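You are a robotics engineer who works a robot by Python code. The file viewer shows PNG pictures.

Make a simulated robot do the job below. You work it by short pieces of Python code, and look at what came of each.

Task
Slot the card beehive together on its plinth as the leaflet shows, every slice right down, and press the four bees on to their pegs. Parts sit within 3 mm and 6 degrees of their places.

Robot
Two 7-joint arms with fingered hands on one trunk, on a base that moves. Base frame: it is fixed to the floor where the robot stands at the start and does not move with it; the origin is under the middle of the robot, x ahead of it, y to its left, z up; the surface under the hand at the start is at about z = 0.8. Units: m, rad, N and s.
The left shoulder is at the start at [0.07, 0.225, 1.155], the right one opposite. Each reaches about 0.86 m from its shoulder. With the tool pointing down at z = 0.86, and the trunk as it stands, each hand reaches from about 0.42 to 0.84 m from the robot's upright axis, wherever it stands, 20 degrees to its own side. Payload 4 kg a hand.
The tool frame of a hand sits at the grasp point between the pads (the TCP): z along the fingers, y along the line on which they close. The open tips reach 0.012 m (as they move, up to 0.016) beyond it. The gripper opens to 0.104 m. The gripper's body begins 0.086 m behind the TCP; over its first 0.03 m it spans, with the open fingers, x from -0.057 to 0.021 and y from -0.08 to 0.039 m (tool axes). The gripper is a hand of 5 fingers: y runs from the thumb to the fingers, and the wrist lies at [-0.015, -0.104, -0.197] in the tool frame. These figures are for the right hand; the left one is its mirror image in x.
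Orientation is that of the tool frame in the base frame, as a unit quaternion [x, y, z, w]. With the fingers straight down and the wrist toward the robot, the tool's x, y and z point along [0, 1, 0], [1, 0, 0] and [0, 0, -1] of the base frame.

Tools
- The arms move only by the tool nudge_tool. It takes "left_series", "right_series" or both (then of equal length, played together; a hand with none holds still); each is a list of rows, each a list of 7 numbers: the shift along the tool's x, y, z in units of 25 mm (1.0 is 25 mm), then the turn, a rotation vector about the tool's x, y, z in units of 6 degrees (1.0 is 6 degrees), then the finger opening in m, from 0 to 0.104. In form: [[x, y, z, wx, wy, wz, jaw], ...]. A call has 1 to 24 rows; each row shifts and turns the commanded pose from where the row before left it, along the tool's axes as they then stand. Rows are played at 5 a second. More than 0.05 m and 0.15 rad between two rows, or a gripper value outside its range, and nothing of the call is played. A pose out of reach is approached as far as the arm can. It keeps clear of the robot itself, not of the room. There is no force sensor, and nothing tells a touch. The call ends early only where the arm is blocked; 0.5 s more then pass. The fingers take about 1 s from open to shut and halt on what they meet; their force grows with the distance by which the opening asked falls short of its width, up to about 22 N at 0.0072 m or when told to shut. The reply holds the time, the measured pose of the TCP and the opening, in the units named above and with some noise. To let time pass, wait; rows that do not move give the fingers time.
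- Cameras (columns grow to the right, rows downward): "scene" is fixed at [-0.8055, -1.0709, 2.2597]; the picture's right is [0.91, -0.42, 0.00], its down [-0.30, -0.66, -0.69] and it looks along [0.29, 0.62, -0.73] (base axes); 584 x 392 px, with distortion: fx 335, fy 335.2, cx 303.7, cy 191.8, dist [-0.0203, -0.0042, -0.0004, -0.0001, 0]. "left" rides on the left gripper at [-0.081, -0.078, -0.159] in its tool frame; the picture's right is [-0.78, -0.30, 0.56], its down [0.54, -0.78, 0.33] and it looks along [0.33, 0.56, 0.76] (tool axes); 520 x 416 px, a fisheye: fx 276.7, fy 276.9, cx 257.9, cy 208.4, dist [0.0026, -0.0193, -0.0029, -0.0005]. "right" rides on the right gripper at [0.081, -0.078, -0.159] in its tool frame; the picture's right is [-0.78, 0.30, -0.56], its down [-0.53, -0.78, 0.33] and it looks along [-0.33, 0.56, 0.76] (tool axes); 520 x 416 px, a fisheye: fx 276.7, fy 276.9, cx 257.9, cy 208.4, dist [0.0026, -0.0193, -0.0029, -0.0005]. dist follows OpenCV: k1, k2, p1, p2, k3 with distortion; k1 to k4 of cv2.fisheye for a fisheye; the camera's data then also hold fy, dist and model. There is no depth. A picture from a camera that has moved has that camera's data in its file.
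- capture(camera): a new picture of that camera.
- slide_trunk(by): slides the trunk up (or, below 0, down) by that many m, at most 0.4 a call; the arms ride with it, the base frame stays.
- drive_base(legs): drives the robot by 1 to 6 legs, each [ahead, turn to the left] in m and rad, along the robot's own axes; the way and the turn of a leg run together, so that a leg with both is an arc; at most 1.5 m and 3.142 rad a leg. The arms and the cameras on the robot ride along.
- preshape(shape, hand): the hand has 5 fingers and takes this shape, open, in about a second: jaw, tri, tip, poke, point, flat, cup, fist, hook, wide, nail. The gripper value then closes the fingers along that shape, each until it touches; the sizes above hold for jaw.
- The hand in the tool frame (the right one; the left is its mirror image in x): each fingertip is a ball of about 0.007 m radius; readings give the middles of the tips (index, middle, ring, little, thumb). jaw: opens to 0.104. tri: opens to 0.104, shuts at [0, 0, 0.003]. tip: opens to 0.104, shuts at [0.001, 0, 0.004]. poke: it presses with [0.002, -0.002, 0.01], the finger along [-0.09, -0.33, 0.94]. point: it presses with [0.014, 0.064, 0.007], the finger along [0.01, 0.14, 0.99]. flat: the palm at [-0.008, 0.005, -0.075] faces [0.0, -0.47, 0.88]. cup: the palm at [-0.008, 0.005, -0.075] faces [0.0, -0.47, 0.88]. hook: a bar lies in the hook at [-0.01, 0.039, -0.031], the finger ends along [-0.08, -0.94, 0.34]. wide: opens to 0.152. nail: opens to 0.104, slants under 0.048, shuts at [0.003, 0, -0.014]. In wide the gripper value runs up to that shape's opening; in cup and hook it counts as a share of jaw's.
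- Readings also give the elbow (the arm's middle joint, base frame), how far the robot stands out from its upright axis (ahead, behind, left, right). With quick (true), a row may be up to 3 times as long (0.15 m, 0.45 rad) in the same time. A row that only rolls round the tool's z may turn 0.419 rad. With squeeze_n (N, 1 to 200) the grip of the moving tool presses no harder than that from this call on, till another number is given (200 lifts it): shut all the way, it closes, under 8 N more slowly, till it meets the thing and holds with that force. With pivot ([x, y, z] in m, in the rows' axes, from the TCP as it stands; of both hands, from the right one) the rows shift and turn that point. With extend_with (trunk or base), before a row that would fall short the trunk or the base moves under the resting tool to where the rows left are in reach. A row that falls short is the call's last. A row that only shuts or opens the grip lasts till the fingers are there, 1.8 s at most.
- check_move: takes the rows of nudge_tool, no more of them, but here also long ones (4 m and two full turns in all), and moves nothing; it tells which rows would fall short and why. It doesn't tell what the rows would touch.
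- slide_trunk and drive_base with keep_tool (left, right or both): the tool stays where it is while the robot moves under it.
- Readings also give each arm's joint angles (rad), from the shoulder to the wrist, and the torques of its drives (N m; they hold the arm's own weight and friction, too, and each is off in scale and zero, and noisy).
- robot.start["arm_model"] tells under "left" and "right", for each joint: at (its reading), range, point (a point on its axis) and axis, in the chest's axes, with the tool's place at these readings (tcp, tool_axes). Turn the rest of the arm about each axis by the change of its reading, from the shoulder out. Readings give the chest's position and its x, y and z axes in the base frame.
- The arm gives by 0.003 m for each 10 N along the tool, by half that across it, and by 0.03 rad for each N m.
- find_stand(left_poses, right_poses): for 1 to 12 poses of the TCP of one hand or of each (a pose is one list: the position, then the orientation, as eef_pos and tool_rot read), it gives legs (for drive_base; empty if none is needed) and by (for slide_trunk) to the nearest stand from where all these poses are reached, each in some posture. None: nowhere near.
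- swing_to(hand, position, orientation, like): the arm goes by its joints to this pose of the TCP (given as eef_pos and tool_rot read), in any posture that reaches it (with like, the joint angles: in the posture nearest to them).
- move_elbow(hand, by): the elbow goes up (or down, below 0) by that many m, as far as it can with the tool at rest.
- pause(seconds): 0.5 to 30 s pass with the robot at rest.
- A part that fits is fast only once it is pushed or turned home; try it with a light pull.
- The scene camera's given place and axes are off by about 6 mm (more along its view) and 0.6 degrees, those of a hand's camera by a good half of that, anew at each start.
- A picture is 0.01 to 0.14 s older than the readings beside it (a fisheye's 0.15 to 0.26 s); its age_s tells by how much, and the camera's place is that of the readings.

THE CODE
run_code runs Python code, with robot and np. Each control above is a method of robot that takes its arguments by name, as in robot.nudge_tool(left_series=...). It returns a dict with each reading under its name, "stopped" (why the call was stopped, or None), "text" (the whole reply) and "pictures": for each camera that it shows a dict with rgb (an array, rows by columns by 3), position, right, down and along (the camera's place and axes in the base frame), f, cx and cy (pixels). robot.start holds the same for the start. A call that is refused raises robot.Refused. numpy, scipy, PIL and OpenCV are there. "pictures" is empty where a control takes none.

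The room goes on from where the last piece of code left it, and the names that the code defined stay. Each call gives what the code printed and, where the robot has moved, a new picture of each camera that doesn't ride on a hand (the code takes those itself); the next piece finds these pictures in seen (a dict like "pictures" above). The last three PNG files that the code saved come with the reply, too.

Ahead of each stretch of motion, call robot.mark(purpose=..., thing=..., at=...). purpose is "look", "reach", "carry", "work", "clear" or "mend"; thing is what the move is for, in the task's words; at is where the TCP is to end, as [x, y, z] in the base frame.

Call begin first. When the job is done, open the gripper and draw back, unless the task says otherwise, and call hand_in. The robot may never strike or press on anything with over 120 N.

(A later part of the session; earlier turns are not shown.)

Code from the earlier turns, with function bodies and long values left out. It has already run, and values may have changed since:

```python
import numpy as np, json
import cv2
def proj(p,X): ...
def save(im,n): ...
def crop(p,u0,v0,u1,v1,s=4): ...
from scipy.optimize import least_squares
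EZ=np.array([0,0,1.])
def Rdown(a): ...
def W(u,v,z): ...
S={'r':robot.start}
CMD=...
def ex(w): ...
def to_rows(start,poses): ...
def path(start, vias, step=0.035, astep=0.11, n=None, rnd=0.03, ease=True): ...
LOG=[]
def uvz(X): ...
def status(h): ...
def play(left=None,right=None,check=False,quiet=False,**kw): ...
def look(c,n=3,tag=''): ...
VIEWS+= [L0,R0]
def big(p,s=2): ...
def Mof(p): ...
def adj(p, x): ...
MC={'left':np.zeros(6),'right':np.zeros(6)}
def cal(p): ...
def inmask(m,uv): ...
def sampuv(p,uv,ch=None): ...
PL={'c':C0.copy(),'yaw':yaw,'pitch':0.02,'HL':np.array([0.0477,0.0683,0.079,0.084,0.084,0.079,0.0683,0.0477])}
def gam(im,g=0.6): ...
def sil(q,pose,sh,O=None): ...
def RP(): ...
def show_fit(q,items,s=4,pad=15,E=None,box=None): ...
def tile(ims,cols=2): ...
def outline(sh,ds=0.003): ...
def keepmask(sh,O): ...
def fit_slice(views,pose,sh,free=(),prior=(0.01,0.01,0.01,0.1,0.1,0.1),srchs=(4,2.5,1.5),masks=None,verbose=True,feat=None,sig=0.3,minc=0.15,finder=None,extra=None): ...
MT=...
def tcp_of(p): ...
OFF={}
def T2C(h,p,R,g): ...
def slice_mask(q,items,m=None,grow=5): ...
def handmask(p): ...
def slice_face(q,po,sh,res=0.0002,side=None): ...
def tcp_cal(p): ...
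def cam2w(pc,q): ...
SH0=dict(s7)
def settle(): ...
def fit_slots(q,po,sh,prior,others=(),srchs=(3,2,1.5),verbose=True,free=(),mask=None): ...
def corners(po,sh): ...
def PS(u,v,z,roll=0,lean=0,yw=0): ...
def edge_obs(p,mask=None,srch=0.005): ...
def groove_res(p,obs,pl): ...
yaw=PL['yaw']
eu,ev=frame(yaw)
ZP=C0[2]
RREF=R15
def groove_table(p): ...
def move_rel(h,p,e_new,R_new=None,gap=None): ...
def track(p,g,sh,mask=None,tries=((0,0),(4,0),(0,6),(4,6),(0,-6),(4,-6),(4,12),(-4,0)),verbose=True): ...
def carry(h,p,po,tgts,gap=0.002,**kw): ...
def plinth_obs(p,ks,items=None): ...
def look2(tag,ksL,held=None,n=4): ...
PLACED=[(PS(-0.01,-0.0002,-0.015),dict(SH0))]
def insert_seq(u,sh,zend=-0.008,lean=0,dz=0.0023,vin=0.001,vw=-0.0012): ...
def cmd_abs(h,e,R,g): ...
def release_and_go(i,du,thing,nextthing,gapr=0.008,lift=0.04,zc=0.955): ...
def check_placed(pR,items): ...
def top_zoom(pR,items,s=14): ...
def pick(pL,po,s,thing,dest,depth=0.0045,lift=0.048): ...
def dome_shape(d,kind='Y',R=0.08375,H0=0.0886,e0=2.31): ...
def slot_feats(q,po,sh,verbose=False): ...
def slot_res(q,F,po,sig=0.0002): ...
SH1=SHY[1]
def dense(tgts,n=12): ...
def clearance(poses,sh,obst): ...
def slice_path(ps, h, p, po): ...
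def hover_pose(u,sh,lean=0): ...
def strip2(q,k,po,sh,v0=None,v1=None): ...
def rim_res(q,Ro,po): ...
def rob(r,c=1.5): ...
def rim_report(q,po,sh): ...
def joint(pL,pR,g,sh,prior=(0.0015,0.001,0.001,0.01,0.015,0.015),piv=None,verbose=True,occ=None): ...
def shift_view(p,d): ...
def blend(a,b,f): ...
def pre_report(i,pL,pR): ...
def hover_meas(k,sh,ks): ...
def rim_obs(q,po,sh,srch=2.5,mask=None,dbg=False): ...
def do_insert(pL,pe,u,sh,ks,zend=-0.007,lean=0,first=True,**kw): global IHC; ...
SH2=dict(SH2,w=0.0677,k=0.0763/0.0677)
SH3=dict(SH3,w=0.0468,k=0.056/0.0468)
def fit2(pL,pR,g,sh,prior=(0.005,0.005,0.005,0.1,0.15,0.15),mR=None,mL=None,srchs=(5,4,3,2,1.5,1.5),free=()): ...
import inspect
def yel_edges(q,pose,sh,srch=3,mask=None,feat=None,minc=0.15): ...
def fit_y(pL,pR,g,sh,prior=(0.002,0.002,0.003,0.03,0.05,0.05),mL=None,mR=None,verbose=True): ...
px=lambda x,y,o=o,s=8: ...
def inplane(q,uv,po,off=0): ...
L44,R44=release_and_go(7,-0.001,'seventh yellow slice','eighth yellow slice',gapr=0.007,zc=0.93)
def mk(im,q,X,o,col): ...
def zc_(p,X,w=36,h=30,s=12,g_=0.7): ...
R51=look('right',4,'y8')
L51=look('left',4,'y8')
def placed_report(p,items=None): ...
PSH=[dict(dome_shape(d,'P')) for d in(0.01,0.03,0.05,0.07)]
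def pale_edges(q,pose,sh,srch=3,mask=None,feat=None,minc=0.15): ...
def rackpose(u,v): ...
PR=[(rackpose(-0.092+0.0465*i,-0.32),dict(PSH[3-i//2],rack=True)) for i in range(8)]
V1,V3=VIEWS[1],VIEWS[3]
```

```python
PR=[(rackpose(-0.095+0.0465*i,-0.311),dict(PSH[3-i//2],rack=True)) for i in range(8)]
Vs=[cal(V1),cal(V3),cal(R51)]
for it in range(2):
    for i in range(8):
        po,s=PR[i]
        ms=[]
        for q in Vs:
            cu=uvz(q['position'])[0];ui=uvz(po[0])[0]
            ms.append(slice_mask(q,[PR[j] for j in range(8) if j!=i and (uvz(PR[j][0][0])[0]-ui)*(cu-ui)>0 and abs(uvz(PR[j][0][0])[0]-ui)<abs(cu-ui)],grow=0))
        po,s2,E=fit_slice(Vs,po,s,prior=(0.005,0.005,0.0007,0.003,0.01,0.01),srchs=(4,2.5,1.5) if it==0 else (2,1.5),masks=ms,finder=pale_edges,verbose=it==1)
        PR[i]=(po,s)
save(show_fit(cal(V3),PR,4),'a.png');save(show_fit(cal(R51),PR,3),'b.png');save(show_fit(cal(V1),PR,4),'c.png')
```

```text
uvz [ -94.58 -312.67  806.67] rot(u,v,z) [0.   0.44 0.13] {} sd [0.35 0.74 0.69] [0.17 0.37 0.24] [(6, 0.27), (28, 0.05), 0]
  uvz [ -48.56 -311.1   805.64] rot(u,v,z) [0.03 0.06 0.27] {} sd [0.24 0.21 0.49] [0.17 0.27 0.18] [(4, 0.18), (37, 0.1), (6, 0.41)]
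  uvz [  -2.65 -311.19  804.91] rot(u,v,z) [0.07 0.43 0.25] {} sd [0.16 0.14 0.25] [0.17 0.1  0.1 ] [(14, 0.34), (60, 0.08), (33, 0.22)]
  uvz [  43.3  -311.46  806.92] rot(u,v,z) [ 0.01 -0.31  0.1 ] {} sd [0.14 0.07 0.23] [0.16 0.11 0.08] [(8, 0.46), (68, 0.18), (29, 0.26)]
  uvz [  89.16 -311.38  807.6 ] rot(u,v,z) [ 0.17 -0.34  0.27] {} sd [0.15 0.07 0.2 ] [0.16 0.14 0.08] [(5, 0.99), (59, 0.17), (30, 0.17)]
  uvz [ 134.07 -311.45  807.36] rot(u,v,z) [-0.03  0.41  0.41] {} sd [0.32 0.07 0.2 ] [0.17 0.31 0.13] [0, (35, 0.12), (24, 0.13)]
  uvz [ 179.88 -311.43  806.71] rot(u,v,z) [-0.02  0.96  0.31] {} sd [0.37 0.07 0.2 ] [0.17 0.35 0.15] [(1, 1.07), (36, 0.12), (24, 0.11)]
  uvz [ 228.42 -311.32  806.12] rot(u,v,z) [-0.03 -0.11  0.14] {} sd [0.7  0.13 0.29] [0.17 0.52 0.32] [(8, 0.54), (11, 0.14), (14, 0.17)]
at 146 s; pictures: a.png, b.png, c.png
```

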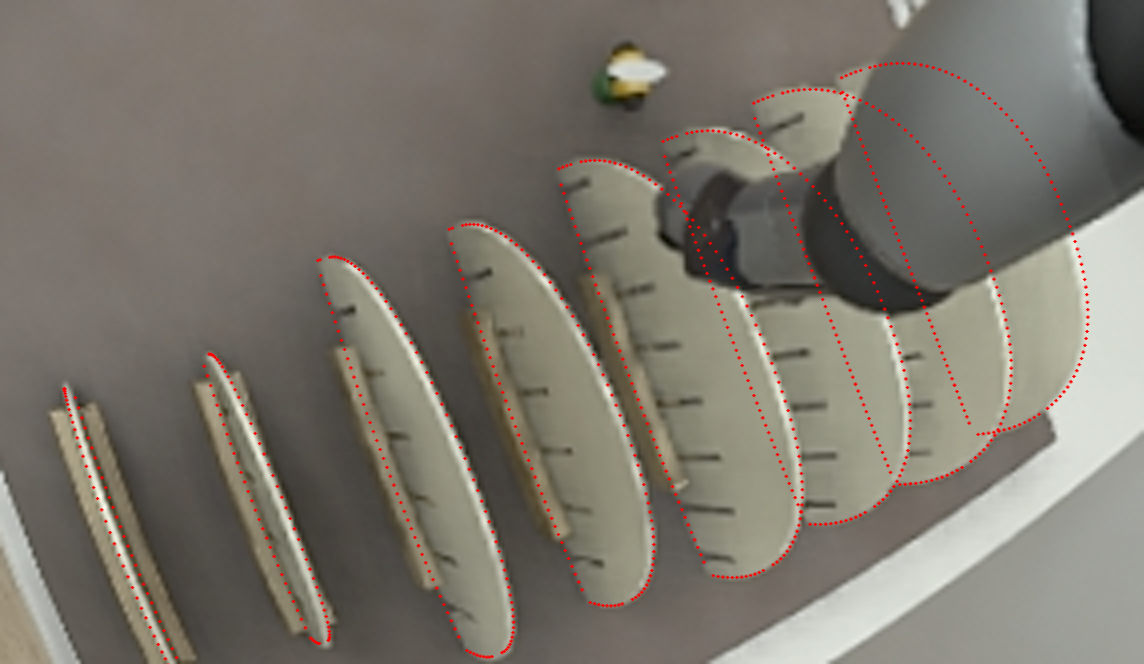

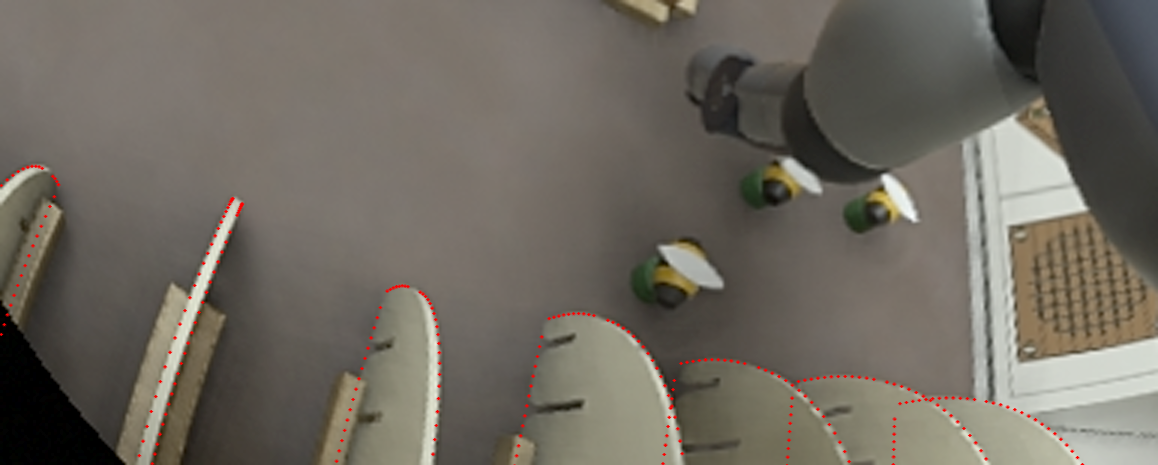

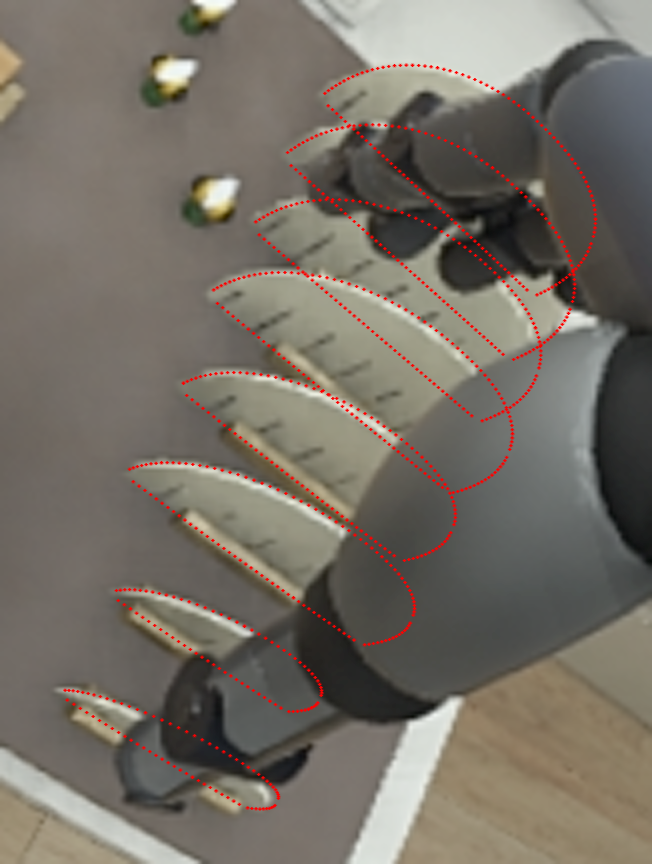

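```python
for i in range(8):
    PR[i]=(rackpose(-0.0947+0.046*i,-0.3114),PR[i][1])
# resync the left command with the measured pose
e,R=tcp_of(L51);CMD['left']=list(T2C('left',e,R,CMD['left'][2]))
def simcam(h,e,R):
    t,M=MT[h];q=dict(L51 if h=='left' else R51);q['position']=e+R@t;q['right'],q['down'],q['along']=(R@M).T;q.pop('dx',None);return q
RPP=RP()@ex([0,0,np.pi/2])   # pale slice upright in the hive: n=+v, s=-u
def PP(u,v,z,roll=0,lean=0,yw=0): return (W(u,v,ZP+z),RPP@ex([0,0,np.radians(yw)])@ex([0,np.radians(lean),0])@ex([np.radians(roll),0,0]))
def simview(h,e,R,items):
    q=simcam(h,e,R);im=(q['rgb']*0.35).astype(np.uint8);im[handmask(q)==0]=q['rgb'][handmask(q)==0]
    for po,sh in items:
        for a in sil(q,po,sh)[1]: cv2.circle(im,(int(a[0]),int(a[1])),0,(255,220,0) if sh['kind']=='Y' else (255,255,255),-1)
    B=[W(a,b,ZP) for a,b in((-.105,-.105),(.105,-.105),(.105,.105),(-.105,.105),(-.105,-.105))]
    for a,b in zip(B,B[1:]):
        for x in proj(q,np.linspace(a,b,40)): cv2.circle(im,(int(x[0]),int(x[1])),0,(255,0,0),-1)
    cv2.putText(im,str((uvz(q['position'])*1e3).round()),(5,400),0,0.5,(0,255,0),1)
    return im
items=PLACED+[(PP(0,0.01,0.095),PSH[0]),(PP(0,-0.07,0.062),PSH[3]),(PP(0,0.07,0.062),PSH[3])]
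cands=[(W(-0.03,0.19,0.90),Rdown(yaw-np.radians(70))),(W(-0.09,0.16,0.88),Rdown(yaw-np.radians(50))),(W(-0.12,0.15,0.875),Rdown(yaw-np.radians(35))),(W(-0.06,0.17,0.88),Rdown(yaw-np.radians(60)))]
ims=[]
for e,R in cands:
    ims.append(simview('left',e,R,items))
    print(robot.check_move(left_series=to_rows(CMD['left'],[cmd_abs('left',e,R,0.008)]))['text'][:200])
save(tile(ims),'a.png')
RR=Rdown(yaw);RI=Rdown(yaw+np.pi/2)
save(tile([simview('right',W(0,0.01,1.002),RI,items[:9]),simview('right',W(0,0.01,0.93),RI,PLACED+[(PP(0,0.01,0.02),PSH[0])]),simview('right',W(0.229,-0.311,0.915),RR,PR)]),'b.png')
tg=[(W(0.229,-0.311,0.915),RR),(W(0.229,-0.311,0.887),RR),(W(0.229,-0.311,0.98),RR),(W(0,0.01,1.005),RI),(W(0,0.01,0.92),RI),(W(0,0.07,0.97),RI),(W(0,0.07,0.885),RI),(W(0,-0.07,0.885),RI)]
print(robot.check_move(right_series=to_rows(CMD['right'],[cmd_abs('right',e,R,0.02) for e,R in tg]))['text'][:600])
```

```text
every row is in reach
left fingertips at the last pose, as now bent (base frame): [[0.443, -0.03, 0.896], [0.45, -0.013, 0.948], [0.465, -0.007, 0.957], [0.475, -0.002, 0.963], [0.439, -0.008, 0.898]]
every row is in reach
left fingertips at the last pose, as now bent (base frame): [[0.383, -0.05, 0.876], [0.383, -0.032, 0.928], [0.395, -0.021, 0.937], [0.404, -0.013, 0.943], [0.372, -0.031, 0.878]
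every row is in reach
left fingertips at the last pose, as now bent (base frame): [[0.354, -0.054, 0.871], [0.35, -0.036, 0.923], [0.359, -0.023, 0.932], [0.365, -0.013, 0.938], [0.339, -0.038, 0.873]
every row is in reach
left fingertips at the last pose, as now bent (base frame): [[0.412, -0.045, 0.876], [0.416, -0.027, 0.928], [0.43, -0.018, 0.937], [0.439, -0.012, 0.943], [0.405, -0.024, 0.878]
right hand would fall short: row 4, 5, 6, 7, 8 (row 4: the arm would meet the other arm; short by 0.061 m and 0.244 rad; another posture of the arm reaches the last pose; with extend_with the robot looks for a place from which the rows are in reach)
right fingertips at the last pose, as now bent (base frame): [[0.433, -0.26, 0.88], [0.45, -0.261, 0.881], [0.466, -0.262, 0.885], [0.481, -0.262, 0.897], [0.433, -0.304, 0.882]]
at 146 s; pictures: scene, a.png, b.png
```

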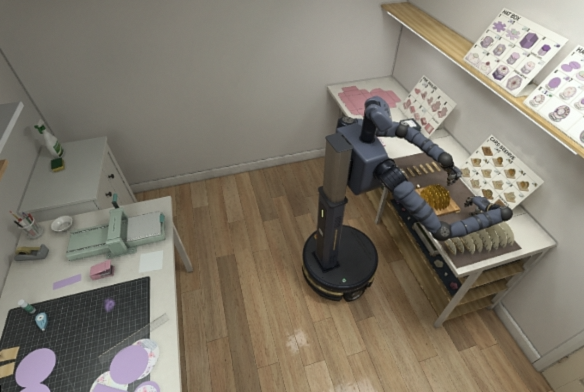

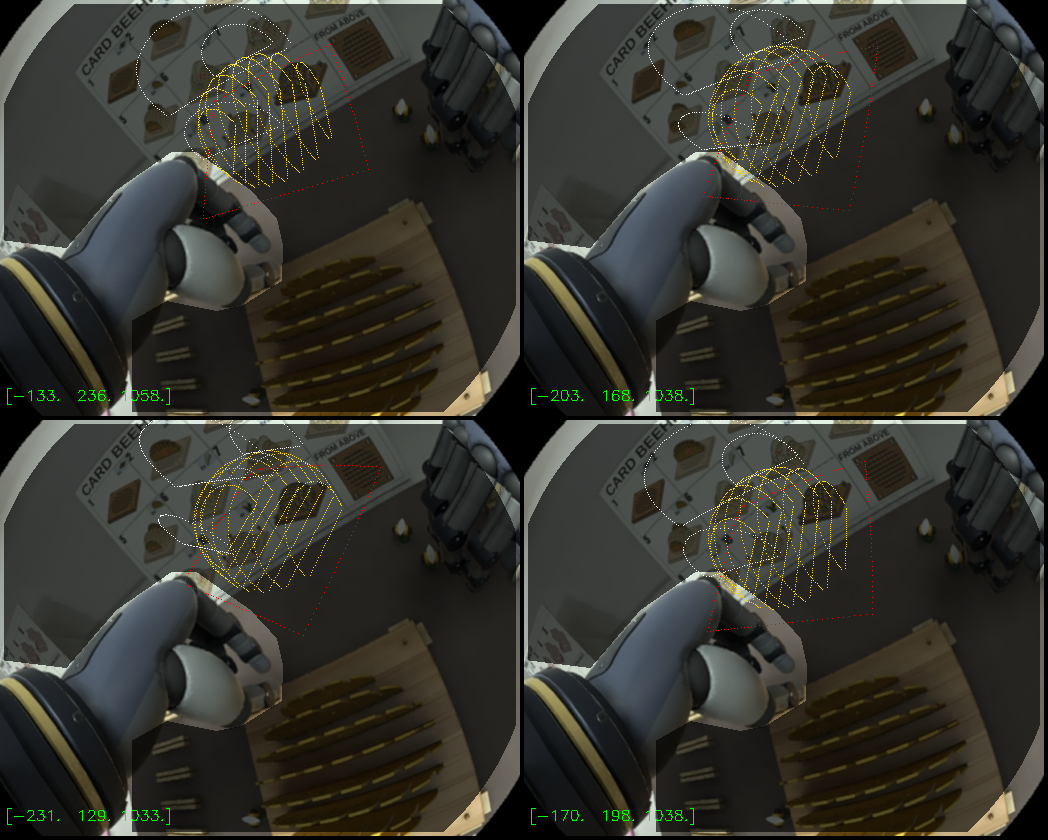

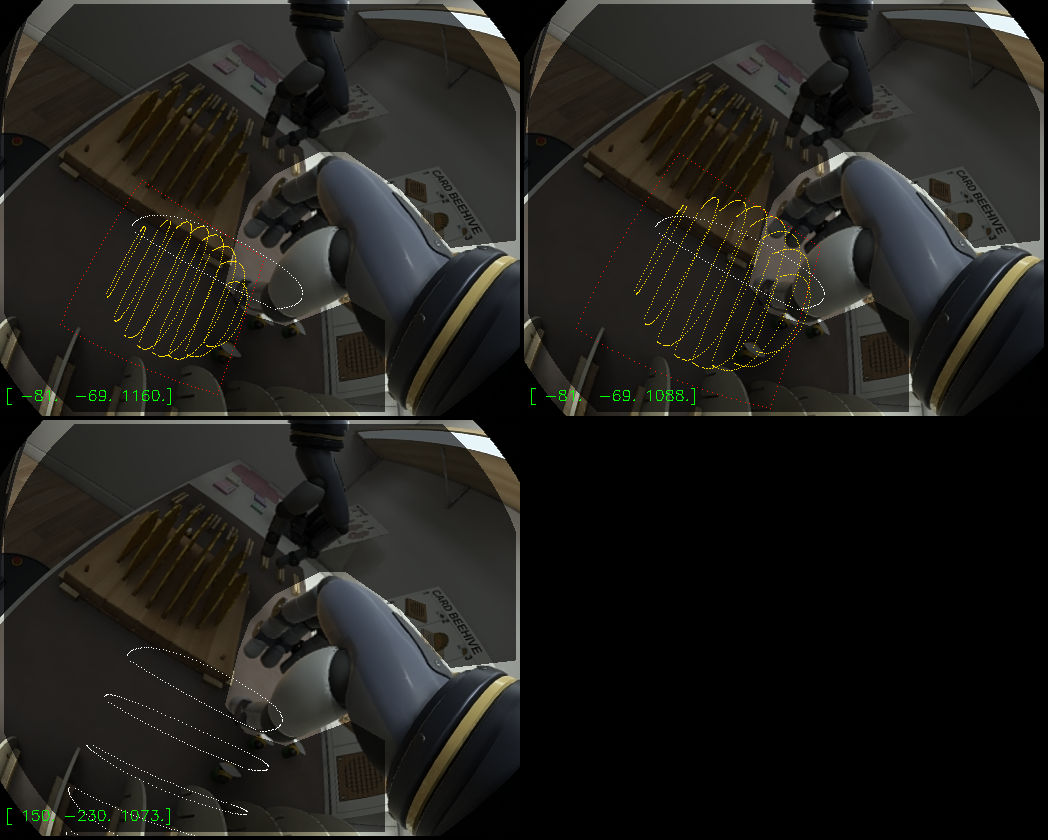

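```python
def Rt(a,t): return Rdown(yaw+np.radians(a))@ex([-np.radians(t),0,0])
print(Rt(-50,15)[:,2]@RP())
cands=[(W(-0.06,0.14,0.90),Rt(-50,15)),(W(-0.09,0.125,0.90),Rt(-35,15)),(W(-0.04,0.15,0.90),Rt(-60,15)),(W(-0.07,0.14,0.885),Rt(-45,20))]
ims=[]
for e,R in cands:
    ims.append(simview('left',e,R,items))
    Ls=[cmd_abs('left',e,R,0.008)]*len(tg)
    print(robot.check_move(left_series=to_rows(CMD['left'],Ls),right_series=to_rows(CMD['right'],[cmd_abs('right',e_,R_,0.02) for e_,R_ in tg]))['text'][:330].split('left fingertips')[0])
save(tile(ims),'a.png')
```

```text
[ 0.16636568 -0.19826689 -0.96592583]
every row is in reach

every row is in reach

every row is in reach

every row is in reach
at 146 s; pictures: scene, a.png
```

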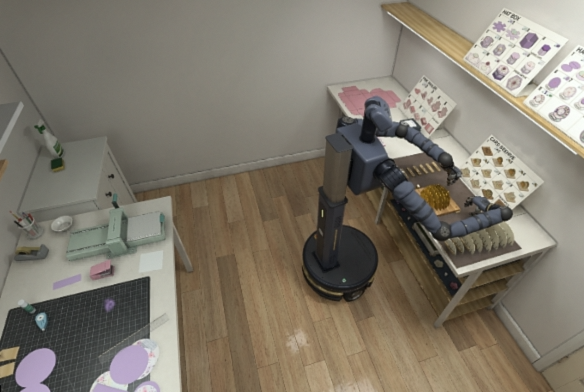

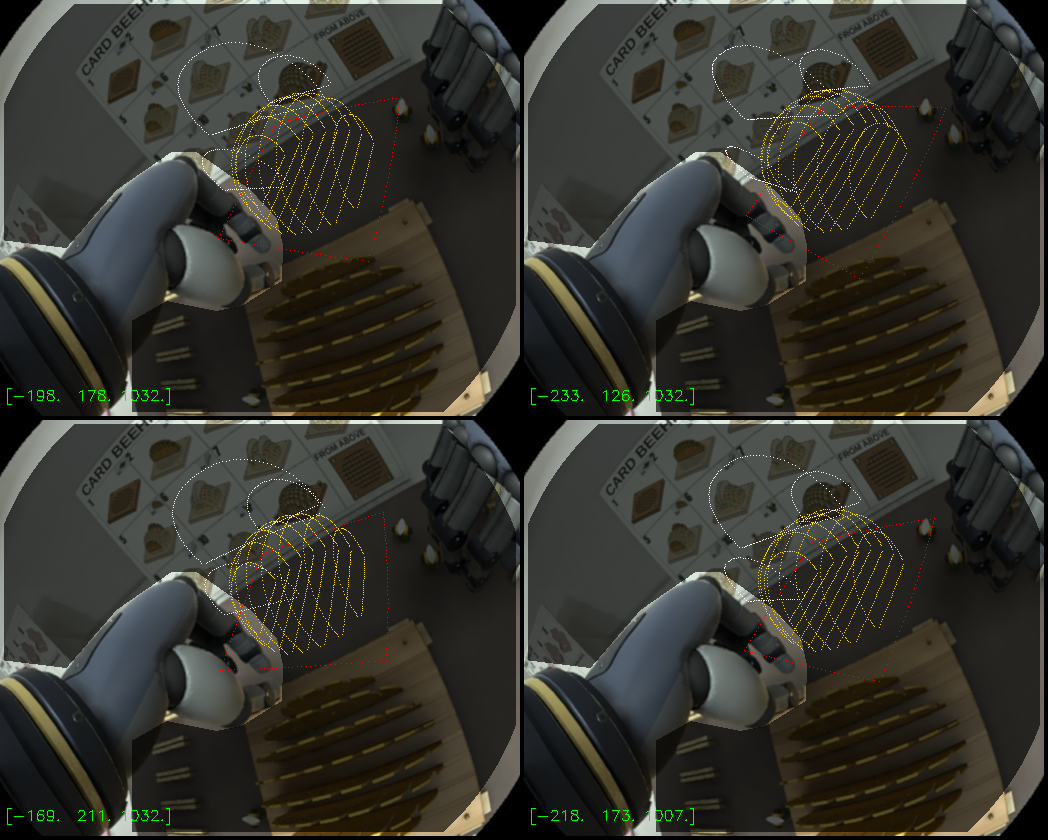

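```python
def ptop(po,s): return uvz(po[0]+po[1][:,2]*(s['T']+s['k']*s['w']))
top=ptop(*PR[7]);print(top)
EOB,ROB=W(-0.08,0.185,0.885),Rt(-48,13)
pl=path(CMD['left'],[cmd_abs('left',W(0.05,0.13,0.945),Rt(-18,4),0.008),cmd_abs('left',EOB,ROB,0.008)],n=16,rnd=0.05)
def rpath():
    pr=path(CMD['right'],[cmd_abs('right',W(0.12,-0.215,0.945),Rt(52,10),0.03),cmd_abs('right',W(0.215,-0.3,0.94),Rt(5,1),0.02),cmd_abs('right',W(top[0]+0.002,top[1],top[2]+0.02),RR,0.018)],n=16,rnd=0.03)
    return pr
pr=rpath()
print(np.abs(np.array(to_rows(CMD['right'],pr))[:,:6]).max(0),np.abs(np.array(to_rows(CMD['left'],pl))[:,:6]).max(0))
r=play(pl,pr,check=True)
if 'every row' in r['text']:
    robot.mark(purpose='reach',thing='first pale slice',at=W(top[0]+0.002,top[1],top[2]-0.007).tolist())
    S['r']=robot.preshape(shape='tip',hand='right');CMD['right'][2]=0.104
    pr=rpath();play(pl,pr);settle()
    LREF=look('left',6,'ref');R52=look('right',4,'pre')
    save(show_fit(cal(LREF),PLACED,4,box=(150,10,450,280)),'a.png');save(show_fit(cal(R52),PR[5:],4),'b.png')
```

```text
[ 0.2273     -0.3114      0.89525966]
[0.70035396 0.43148483 0.47825521 0.27406022 0.28018014 1.07428607] [0.78119739 0.73543164 0.20940928 0.1832205  0.09248798 0.63930413]
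every row is in reach
left fingertips at the last pose, as now bent (base frame): [[0.397, -0.027, 0.883], [0.391, 0.0, 0.931], [0.401, 0.013, 0.939], [0.408, 0.022, 0.944], [0.386, -0.008, 0.88]]
right fingertips at the last pose, as now bent (base frame): [[0.651, -0.549, 0.911], [0.65, -0.566, 0.911], [0.649, -0.582, 0.915], [0.649, -0.597, 0.927], [0.607, -0.549, 0.912]]
left t 150.7 uvz [-79.5 185.4 885.5] err mm [-0.9  1.6  0.5] deg [ 0.42  0.23 -0.15] gap 0.0044 q [ 1.32  0.7  -1.71  2.32  0.55 -0.87  0.96] chest z 1.1557
right t 150.7 uvz [ 229.1 -312.6  915.2] err mm [-0.3 -0.6 -0.5] deg [ 0.28 -0.02  0.26] gap 0.0146 q [ 0.83  0.94 -0.35  1.13  0.95 -1.22 -0.04] chest z 1.1557
at 151 s; pictures: scene, a.png, b.png
```

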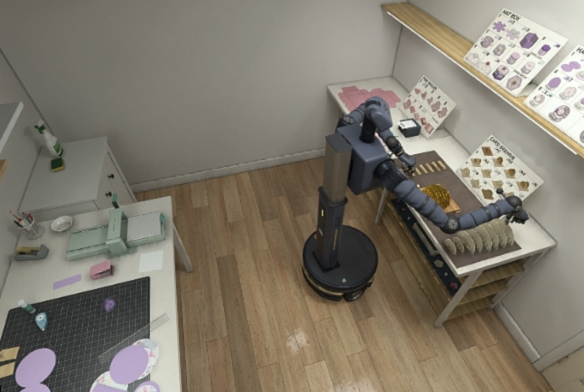

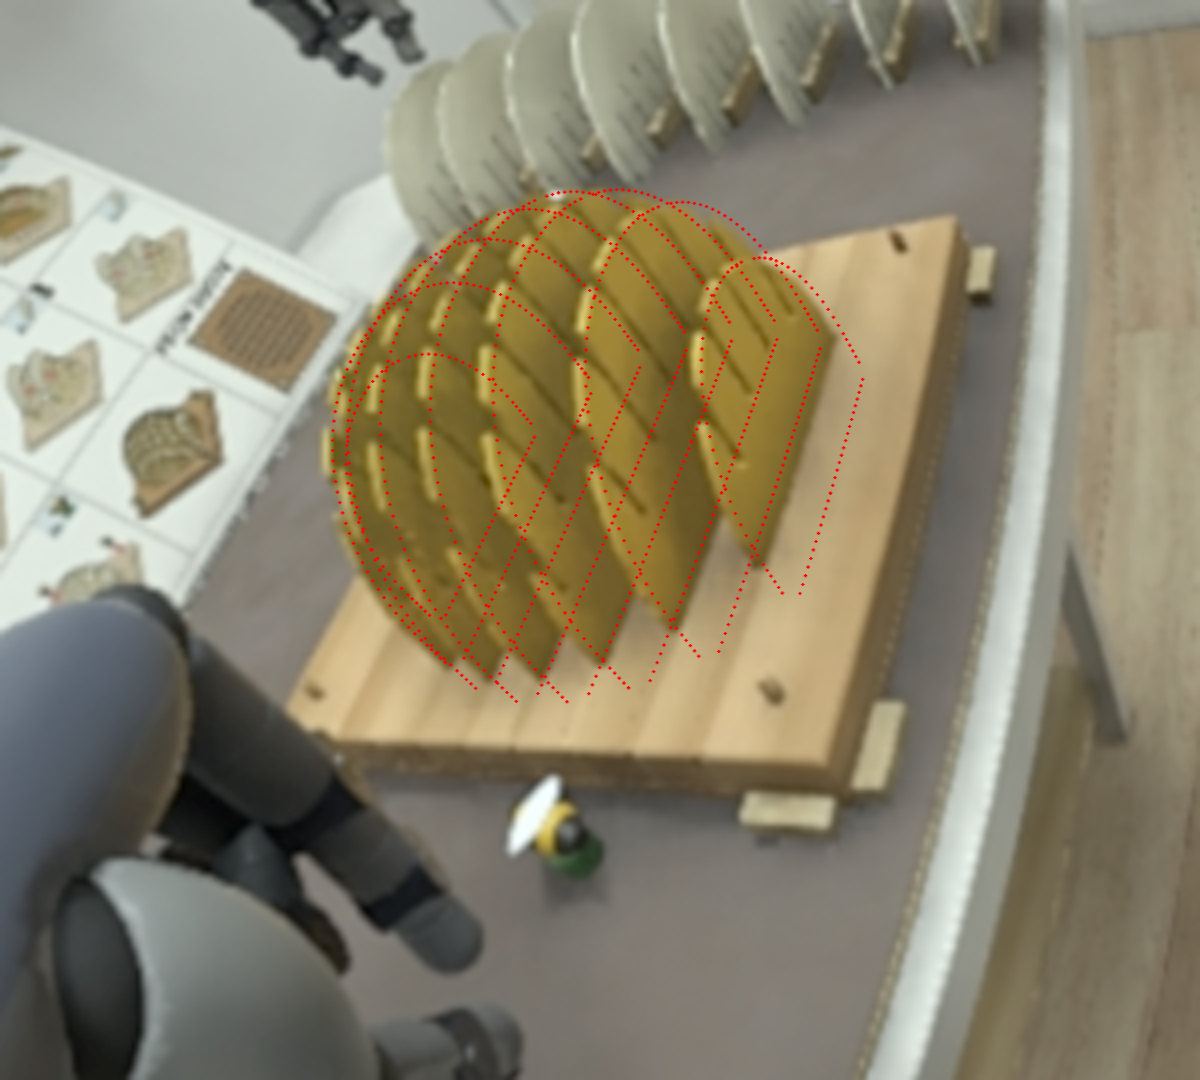

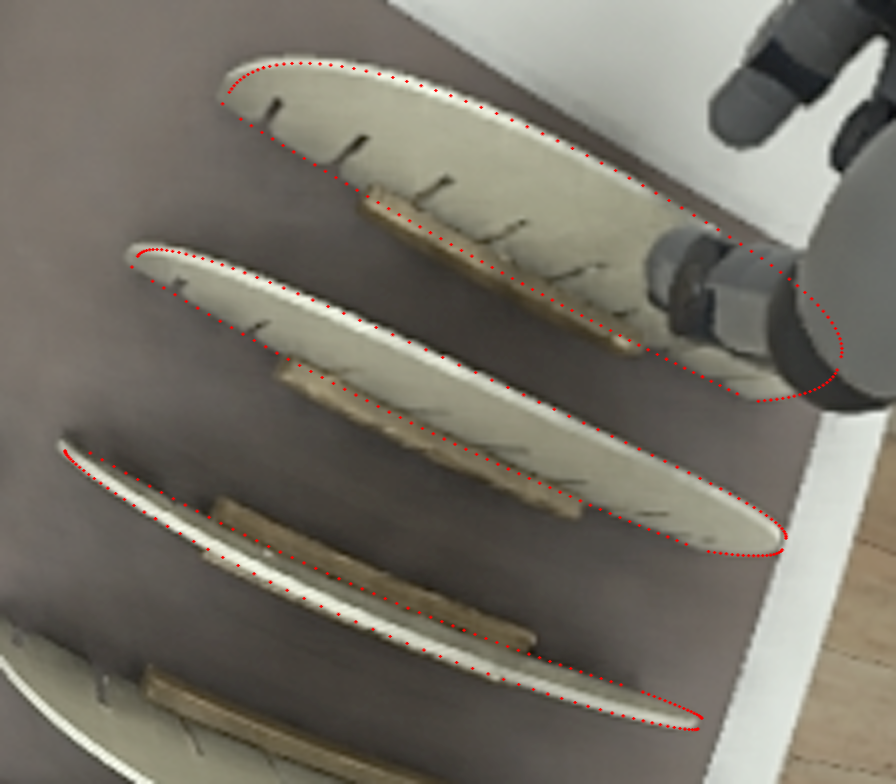

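```python
q=cal(R52)
for i in (5,6,7):
    po,s,E=fit_slice([q],PR[i][0],PR[i][1],prior=(0.003,0.004,0.001,0.003,0.006,0.01),srchs=(4,2.5,1.5),finder=pale_edges);print(ptop(po,s))
print(uvz(tcp_cal(R52)[0]),uvz(tcp_of(R52)[0]),S['r']['right_fingertips'])
po52=po
save(show_fit(q,[(po,s)],6,E=E[0]),'b.png');save(slice_face(q,po,s),'c.png')
def dtop(sh,s): return sh['T']+sh['k']*sh['w']*(1-np.minimum(np.abs(s/sh['w']),1)**sh['e'])**(1/sh['e'])
def occluded(q,X,items,skip=None,marg=0.002):
    X=np.atleast_2d(X);o=np.zeros(len(X),bool);d=q['position']-X
    for j,(po,sh) in enumerate(items):
        if j==skip: continue
        n=po[1][:,0];t=((po[0]-X)@n)/(d@n);Y=(X+t[:,None]*d-po[0])@po[1]
        o|=(t>0.012)&(t<1)&(np.abs(Y[:,1])<sh['w']+marg)&(Y[:,2]>-marg)&(Y[:,2]<dtop(sh,Y[:,1]*sh['w']/(sh['w']+marg))+marg)
    return o
def teeth_obs(q,others=(),mask=None,dbg=False):
    out=[];mask=handmask(q) if mask is None else mask;items=PLACED+list(others)
    for j,(po,sh) in enumerate(PLACED):
        if sh['kind']!='Y': continue
        for s0 in np.arange(-0.04,0.041,0.02):
            if abs(s0)>sh['w']-0.025: continue
            ss=s0+np.arange(-0.009,0.00901,0.0003);hh=dtop(sh,ss);X=po[0]+ss[:,None]*po[1][:,1]+hh[:,None]*po[1][:,2]
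            m=np.cross(po[1][:,0],X[-1]-X[0]);m/=np.linalg.norm(m);m*=np.sign(m[2]);d=q['position']-X[30];d/=np.linalg.norm(d)
            if m@d<0.42 or occluded(q,X[8:-8],items,j).any(): continue
            uv=proj(q,X);tg=uv[-1]-uv[0];tg/=np.linalg.norm(tg);nn=np.array([tg[1],-tg[0]]);t=np.arange(-4,4.01,0.25)
            Pp=uv[:,None]+t[None,:,None]*nn
            if not inmask(mask,Pp).all(): continue
            C=sampuv(q,Pp);f=C[...,1]-np.clip(C[...,2]-0.45*C[...,1],0,None)*3
            pk=np.percentile(f,96);bg=np.percentile(f[10:-10],35)
            if pk-bg<25: continue
            w=np.clip(f-(pk+bg)/2,0,(pk-bg)*0.3)
            lab,n=ndi.label(w>0);k=np.argmax(ndi.sum(w,lab,range(1,n+1)))+1;w=w*(lab==k)
            if w[0].sum()+w[-1].sum()+w[:,0].sum()+w[:,-1].sum()>0: continue
            a=w.sum(1);L=(a>0.4*a.max()).sum()*0.3
            if not 9<L<16.5: continue
            a=np.minimum(a,0.6*a.max());ic=(a*np.arange(len(a))).sum()/a.sum();tc=(w*t).sum()/w.sum()
            uvc=np.array([np.interp(ic,np.arange(len(a)),uv[:,k_]) for k_ in(0,1)])+tc*nn
            out.append((j,s0,X[30],uvc,tg,L))
    return out
import scipy.ndimage as ndi
for p in (L51,R51,LREF):
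    q=cal(p);T_=teeth_obs(q);r=np.array([[ (t[3]-proj(q,t[2]))@t[4],(t[3]-proj(q,t[2]))@[t[4][1],-t[4][0]],t[5]] for t in T_]);print(len(T_),r.mean(0).round(2),r.std(0).round(2))
```

```text
uvz [ 134.98 -309.79  806.06] rot(u,v,z) [ 0.01  0.12 -0.21] {} sd [0.1  0.19 0.49] [0.17 0.08 0.04] [(77, 0.08)]
[ 0.13516399 -0.30981158  0.89097847]
  uvz [ 181.32 -309.16  807.96] rot(u,v,z) [ 0.04 -0.15 -0.02] {} sd [0.11 0.14 0.27] [0.17 0.08 0.04] [(94, 0.14)]
[ 0.18109161 -0.30921078  0.89622355]
  uvz [ 228.25 -308.95  806.77] rot(u,v,z) [ 0.1  -0.31  0.37] {} sd [0.48 0.14 0.97] [0.17 0.17 0.22] [(45, 0.23)]
[ 0.22777474 -0.30910768  0.89502718]
[ 0.23031701 -0.31205061  0.91681321] [ 0.23031701 -0.31205061  0.91681321] [[-0.0004, 0.0151, 0.0034], [-0.0085, -0.0044, -0.0471], [-0.0249, -0.007, -0.056], [-0.036, -0.0077, -0.0619], [-0.0003, -0.0165, 0.0032]]
21 [ 1.15 -0.37 12.3 ] [0.56 0.18 0.73]
3 [-0.16 -0.03 12.  ] [0.29 0.11 1.27]
4 [ 0.63 -2.25 10.88] [0.61 0.23 0.8 ]
at 151 s; pictures: b.png, c.png
```

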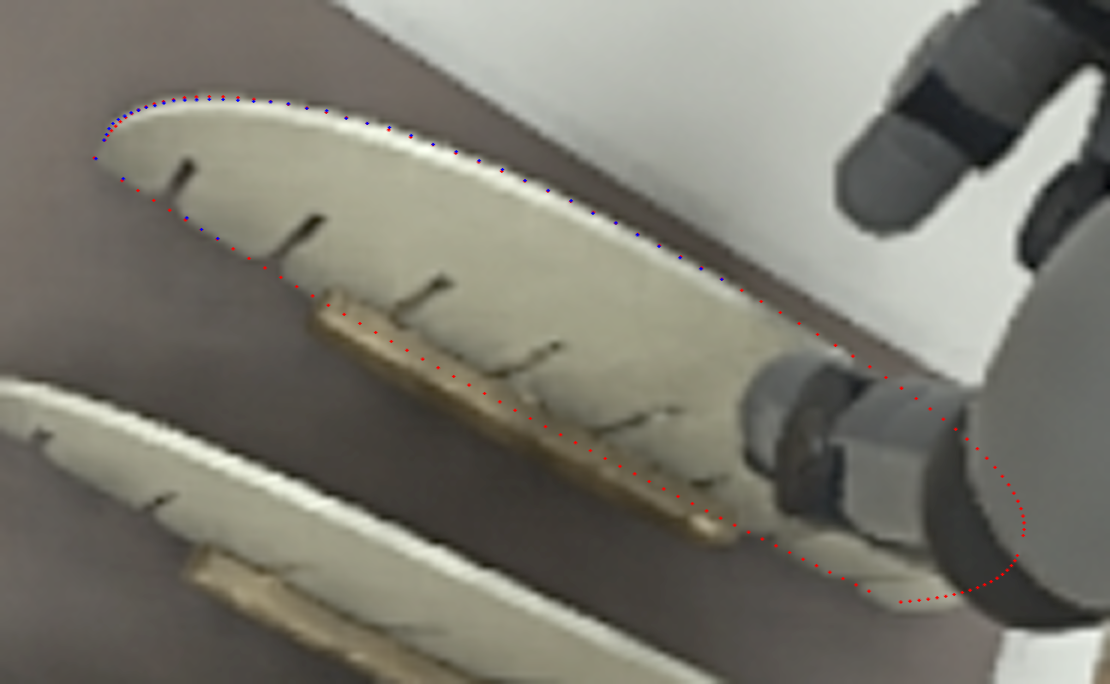

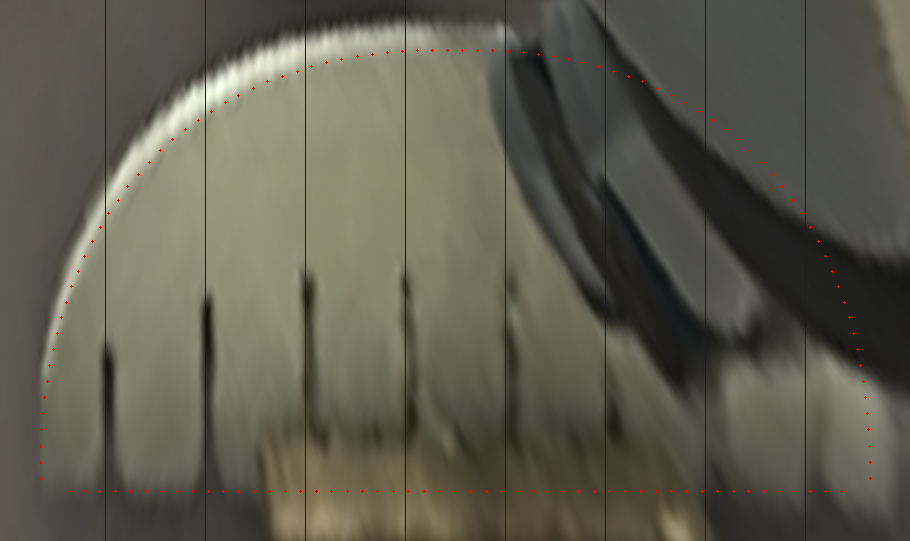

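```python
print(MC,MT)
def tips_im(p,s=10,box=(225,205,300,310)):
    q=cal(p);e,R=tcp_cal(p);h=p['cam'];u0,v0,u1,v1=box
    if h=='left': u0,u1=516-u1,516-u0
    im=gam(crop(q,u0,v0,u1,v1,s),0.6)
    for k in(0,4):
        X=e+R@np.array(p['read'][h+'_fingertips'][k]);d=X-q['position'];a=np.cross(d,EZ);a/=np.linalg.norm(a);b=np.cross(d,a);b/=np.linalg.norm(b)
        for t in np.linspace(0,6.28,30):
            x=proj(q,X+0.007*(a*np.cos(t)+b*np.sin(t)));cv2.circle(im,tuple(np.round((x-[u0,v0]+0.5)*s-0.5).astype(int).tolist()),1,(255,0,0),-1)
    return im
save(tile([tips_im(R52,8),tips_im(L44,8)]),'a.png')
```

```text
{'left': array([ 1.19981819e-03,  2.25621519e-03, -4.58361616e-05, -4.76781229e-03,
       -4.73206790e-03, -2.98723156e-03]), 'right': array([-0.00014795,  0.00273979, -0.00153474,  0.00147213,  0.00161444,
        0.00291761])} {'left': (array([-0.0812, -0.0789, -0.1583]), array([[-0.77547907,  0.53539854,  0.33463505],
       [-0.29665656, -0.7768419 ,  0.55543815],
       [ 0.55733931,  0.33145898,  0.76125412]])), 'right': (array([ 0.0812, -0.0789, -0.1583]), array([[-0.77547907, -0.53539854, -0.33463505],
       [ 0.29665656, -0.7768419 ,  0.55543815],
       [-0.55733931,  0.33145898,  0.76125412]]))}
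at 151 s; pictures: a.png
```

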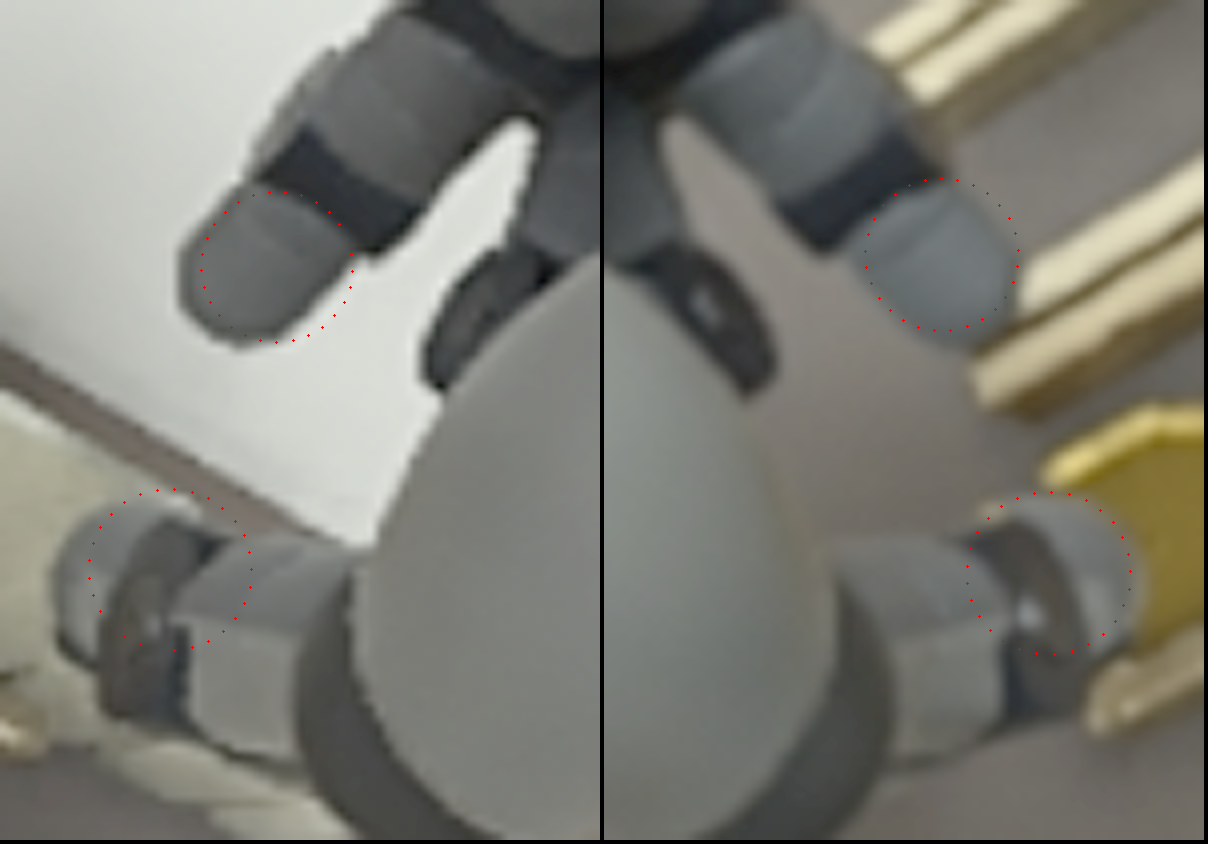

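```python
print([(k,'gobs' in p and len(p['gobs']),np.round(p.get('dx',np.zeros(6))*1e3,2)) for k,p in (('V1',V1),('V3',V3),('RREF',RREF),('R51',R51))])
def pale_any(q,pose,sh,srch=3,mask=None,feat=None,minc=0.15,occ=None):
    O=outline(sh);X,uv,nn,vis=sil(q,pose,sh,O)
    t=np.arange(-srch-3,srch+3.01,0.25);tg=np.stack([-nn[:,1],nn[:,0]],1)
    Pp=uv[:,None,:]+t[None,:,None]*nn[:,None,:]
    C=(sampuv(q,Pp)*2+sampuv(q,Pp+0.8*tg[:,None])+sampuv(q,Pp-0.8*tg[:,None]))/4
    ok=keepmask(sh,O)&inmask(hmask(q) if mask is None else mask,Pp[:,10:-8]).all(1);out=[]
    if feat: ok&=~occluded(q,X,feat)
    def ispale(c): return (c[1]-c[2]>4) and (c[1]-c[2]<0.36*c[1]) and abs(c[0]-c[1])<0.075*c[1]+3 and c[1]>55
    for i in np.where(ok)[0]:
        D=np.linalg.norm(C[i,:-4]-C[i,4:],axis=1)[10:-10]
        pk=[j for j in range(1,len(D)-1) if D[j]>=D[j-1] and D[j]>D[j+1] and D[j]>12]
        best=None
        for j in pk:
            jc=j+12;ci=C[i,jc-7:jc-4].mean(0);co=C[i,jc+6:jc+11].mean(0)
            if not ispale(ci) or (ispale(co) and co[1]-co[2]>9): continue
            if best is None or D[j]>D[best]: best=j
        if best is None: continue
        j=best;jc=j+12;dc=C[i,jc-6:jc-3].mean(0)-C[i,jc+4:jc+7].mean(0);dc/=np.linalg.norm(dc)
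        g=((C[i,:-4]-C[i,4:])@dc)[10:-10]
        ww=np.clip(g-0.5*g[j],0,None);ww[:max(0,j-6)]=0;ww[j+7:]=0
        if ww.sum()<=0: continue
        out.append((i,*(uv[i]+(ww*t[12:-12]).sum()/ww.sum()*nn[i])))
    return np.array(out).reshape(-1,3)
def hmask(q):
    if q['cam']=='left' or q['read']['right_shape']!='tip': return handmask(q)
    m=handmask(dict(q,read=dict(q['read'],right_finger_gap=0.0)));m[150:345,200:420]=1
    if q['read']['right_finger_gap']>0.006: poly=[(520,240),(450,248),(400,190),(345,152),(320,152),(285,172),(262,212),(244,232),(246,250),(262,252),(240,262),(228,274),(230,292),(244,298),(270,303),(290,312),(350,300),(385,320),(385,416),(520,416)]
    else: poly=[(520,240),(450,248),(400,190),(345,152),(320,152),(280,180),(256,218),(240,238),(235,256),(236,274),(250,286),(275,296),(300,305),(350,300),(385,320),(385,416),(520,416)]
    cv2.fillPoly(m,[np.array(poly,np.int32)],0);return m
views=[V1,V3,R51,R52];R51['gobs']=[o for o in RREF['gobs']];dR51=None
gv=[V1,V3,RREF]
Es=[]
for p in views:
    q=cal(p);cu=uvz(q['position'])[0];row=[]
    for i in range(8):
        ui=uvz(PR[i][0][0])[0]
        m=slice_mask(q,[PR[j] for j in range(8) if j!=i and (uvz(PR[j][0][0])[0]-ui)*(cu-ui)>0 and abs(uvz(PR[j][0][0])[0]-ui)<abs(cu-ui)],hmask(q),grow=0)
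        po0=PR[i][0] if p is not R52 else (PR[i][0][0]+0.002*ev,PR[i][0][1])
        row.append(pale_edges(q,po0,PR[i][1],2.0,m) if not(p is R52 and i<4) else np.zeros((0,3)))
    Es.append(row)
print([[len(e) for e in row] for row in Es])
q=cal(R52);e,R=tcp_of(R52);TX=np.array([e+R@np.array(R52['read']['right_fingertips'][k]) for k in(0,4)]);tuv=proj(q,TX)+np.array([[-3.0,0.5],[-3.4,1.0]])-[0,0.8]
tot51=MC['right']+R51['dx'];q51=cal(R51);qR_=cal(RREF)
def unp(x): return x[:6],x[6:30].reshape(4,6),x[30:]
def f(x,split=False):
    mc,dx,rk=unp(x);Rz=[mc[:3]/0.0035,mc[3:]/0.006,dx[:,:3].ravel()/0.0005,dx[:,3:].ravel()/0.0017,rk[5:13]/0.0005,rk[13:21]/0.008,rk[21:29]/0.0004]
    qs=[adj(p,mc+d) for p,d in zip([V1,V3,RREF,R52],dx)]
    for p,q in zip(gv,qs): Rz.append(rob(groove_res(q,p['gobs'],PL)))
    q3=dict(R51)
    for k in('position','right','down','along'): q3[k]=qs[2][k]
    Mx=Mof(qR_).T@Mof(q51);q3['position']=qs[2]['position']+(q51['position']-qR_['position']);q3['right'],q3['down'],q3['along']=(Mof(qs[2])@Mx).T
    for q,row in zip([qs[0],qs[1],q3,qs[3]],Es):
        rr=[]
        for i,e in enumerate(row):
            if len(e)==0: continue
            po=rackp(i,rk);_,uv,nn,_=sil(q,po,PR[i][1]);j=e[:,0].astype(int);rr.append(((e[:,1:]-uv[j])*nn[j]).sum(1)/0.4)
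        Rz.append(rob(np.concatenate(rr)))
    Rz.append((proj(adj(R52,mc),TX)-tuv).ravel()/0.7)
    return Rz if split else np.concatenate(Rz)
def rackp(i,rk):
    u=-0.0947+rk[0]+(0.046+rk[1])*i+rk[5+i];return (W(u,-0.3114+rk[2]+rk[21+i]+rk[4]*(u-0.07),0.807+rk[3]),RP()@ex([0,0,rk[4]])@ex([0,rk[13+i],0]))
x0=np.r_[MC['right'],np.zeros(24+29)]
so=least_squares(f,x0,x_scale=0.001,max_nfev=15);mc,dx,rk=unp(so.x)
print('mc',(mc[:3]*1e3).round(2),np.degrees(mc[3:]).round(3));print((dx*1e3).round(2));print('rack',(rk[:4]*1e3).round(2),np.degrees(rk[4]).round(2),(rk[5:13]*1e3).round(1),np.degrees(rk[13:21]).round(2))
print([round(float(np.sqrt((r**2).mean())),2) for r in f(so.x,True)],f(so.x,True)[-1].round(2))
for i in range(8): print(ptop(rackp(i,rk),PR[i][1]).round(4))
```

```text
[('V1', 90, array([ 0.38, -0.18, -0.43,  0.14, -0.04, -0.16])), ('V3', 97, array([ 0.21, -0.11, -0.1 ,  0.37,  2.31,  2.42])), ('RREF', 83, array([-1.04,  0.18,  0.43, -0.46, -1.98, -1.64])), ('R51', False, array([-0.92, -0.79,  0.46, -0.15, -2.35, -1.29]))]
[[6, 3, 14, 7, 5, 1, 0, 8], [29, 38, 60, 67, 58, 35, 35, 12], [0, 6, 33, 29, 30, 24, 26, 14], [0, 0, 0, 0, 28, 77, 94, 59]]
mc [ 0.99  2.65 -1.09] [0.054 0.099 0.064]
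[[ 0.33 -0.09 -1.04  0.72 -1.49  0.54]
 [-0.39  0.03  0.12  1.55  0.5   3.8 ]
 [-1.56 -0.8   0.02 -2.54 -2.5  -1.09]
 [-0.48  0.73  0.83  0.74 -1.14 -2.3 ]]
rack [ 0.19  0.02  0.34 -0.09] 0.09 [ 0.2 -0.  -0.3  0.  -0.  -0.1  0.   0.1] [ 0.66  0.39  0.45 -0.21  0.12  0.13 -0.08 -0.12]
[0.5, 0.22, 1.4, 1.09, 0.28, 0.72, 0.34, 0.35, 0.46, 0.74, 0.9, 0.54, 0.63, 0.63, 1.52] [ 1.98  0.5   2.25 -0.13]
[-0.0936 -0.3116  0.8629]
[-0.0482 -0.3111  0.8629]
[-0.0021 -0.3113  0.8832]
[ 0.0433 -0.3111  0.8832]
[ 0.0897 -0.3109  0.8918]
[ 0.1357 -0.3109  0.8918]
[ 0.1815 -0.3109  0.8952]
[ 0.2275 -0.3108  0.8952]
at 151 s; pictures: none, as the robot has not moved
```

```python
for p in VIEWS:
    if p['cam']=='right': p['dx']=p.get('dx',np.zeros(6))+MC['right']-mc
MC['right']=mc.copy();R52['dx']=dx[3].copy()
for i in range(8): PR[i]=(rackp(i,rk),PR[i][1])
def pickR(pR,po,s,thing,dest,depth=0.007,lift=0.06,n=5):
    top=ptop(po,s)
    a=move_rel('right',pR,W(top[0]+0.0012,top[1]-0.0006,top[2]-depth),RR);c=CMD['right']
    ps=[(c[0]+(a[0]-c[0])*f,a[1],g) for f,g in((0.3,0.016),(0.7,0.014),(0.95,0.012),(1,0.012))]+[(a[0],a[1],0.002)]
    r=play(right=ps,squeeze_n=4,quiet=True);print(r['right_fingertips'][0],r['right_fingertips'][4],r['right_finger_gap'])
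    robot.mark(purpose='carry',thing=thing,at=dest.tolist())
    c=CMD['right'];play(right=path(c,[(c[0]+lift*EZ,c[1],0.002)],n=n));settle()
    p=look('right',4,'lift');g=(po[0]+lift*EZ,RP())
    return p,g
print(uvz(tcp_cal(R52)[0]))
R53,g=pickR(R52,PR[7][0],PR[7][1],'first pale slice',W(0,0.01,0.925))
L53=look('left',4,'lift')
save(show_fit(cal(R53),[(g,PSH[0])],5),'a.png');save(show_fit(cal(L53),[(g,PSH[0])],8),'b.png')
```

```text
[ 0.23015595 -0.31217114  0.91562334]
[0.0014, 0.0057, 0.0028] [-0.0001, -0.0075, 0.003] 0.0
right t 154.7 uvz [ 228.  -311.8  946.9] err mm [ 0.1 -0.7 -1.4] deg [0.03 0.17 0.08] gap 0.0 q [ 0.88  0.95 -0.35  1.16  0.93 -1.29 -0.01] chest z 1.1556
at 155 s; pictures: scene, a.png, b.png
```

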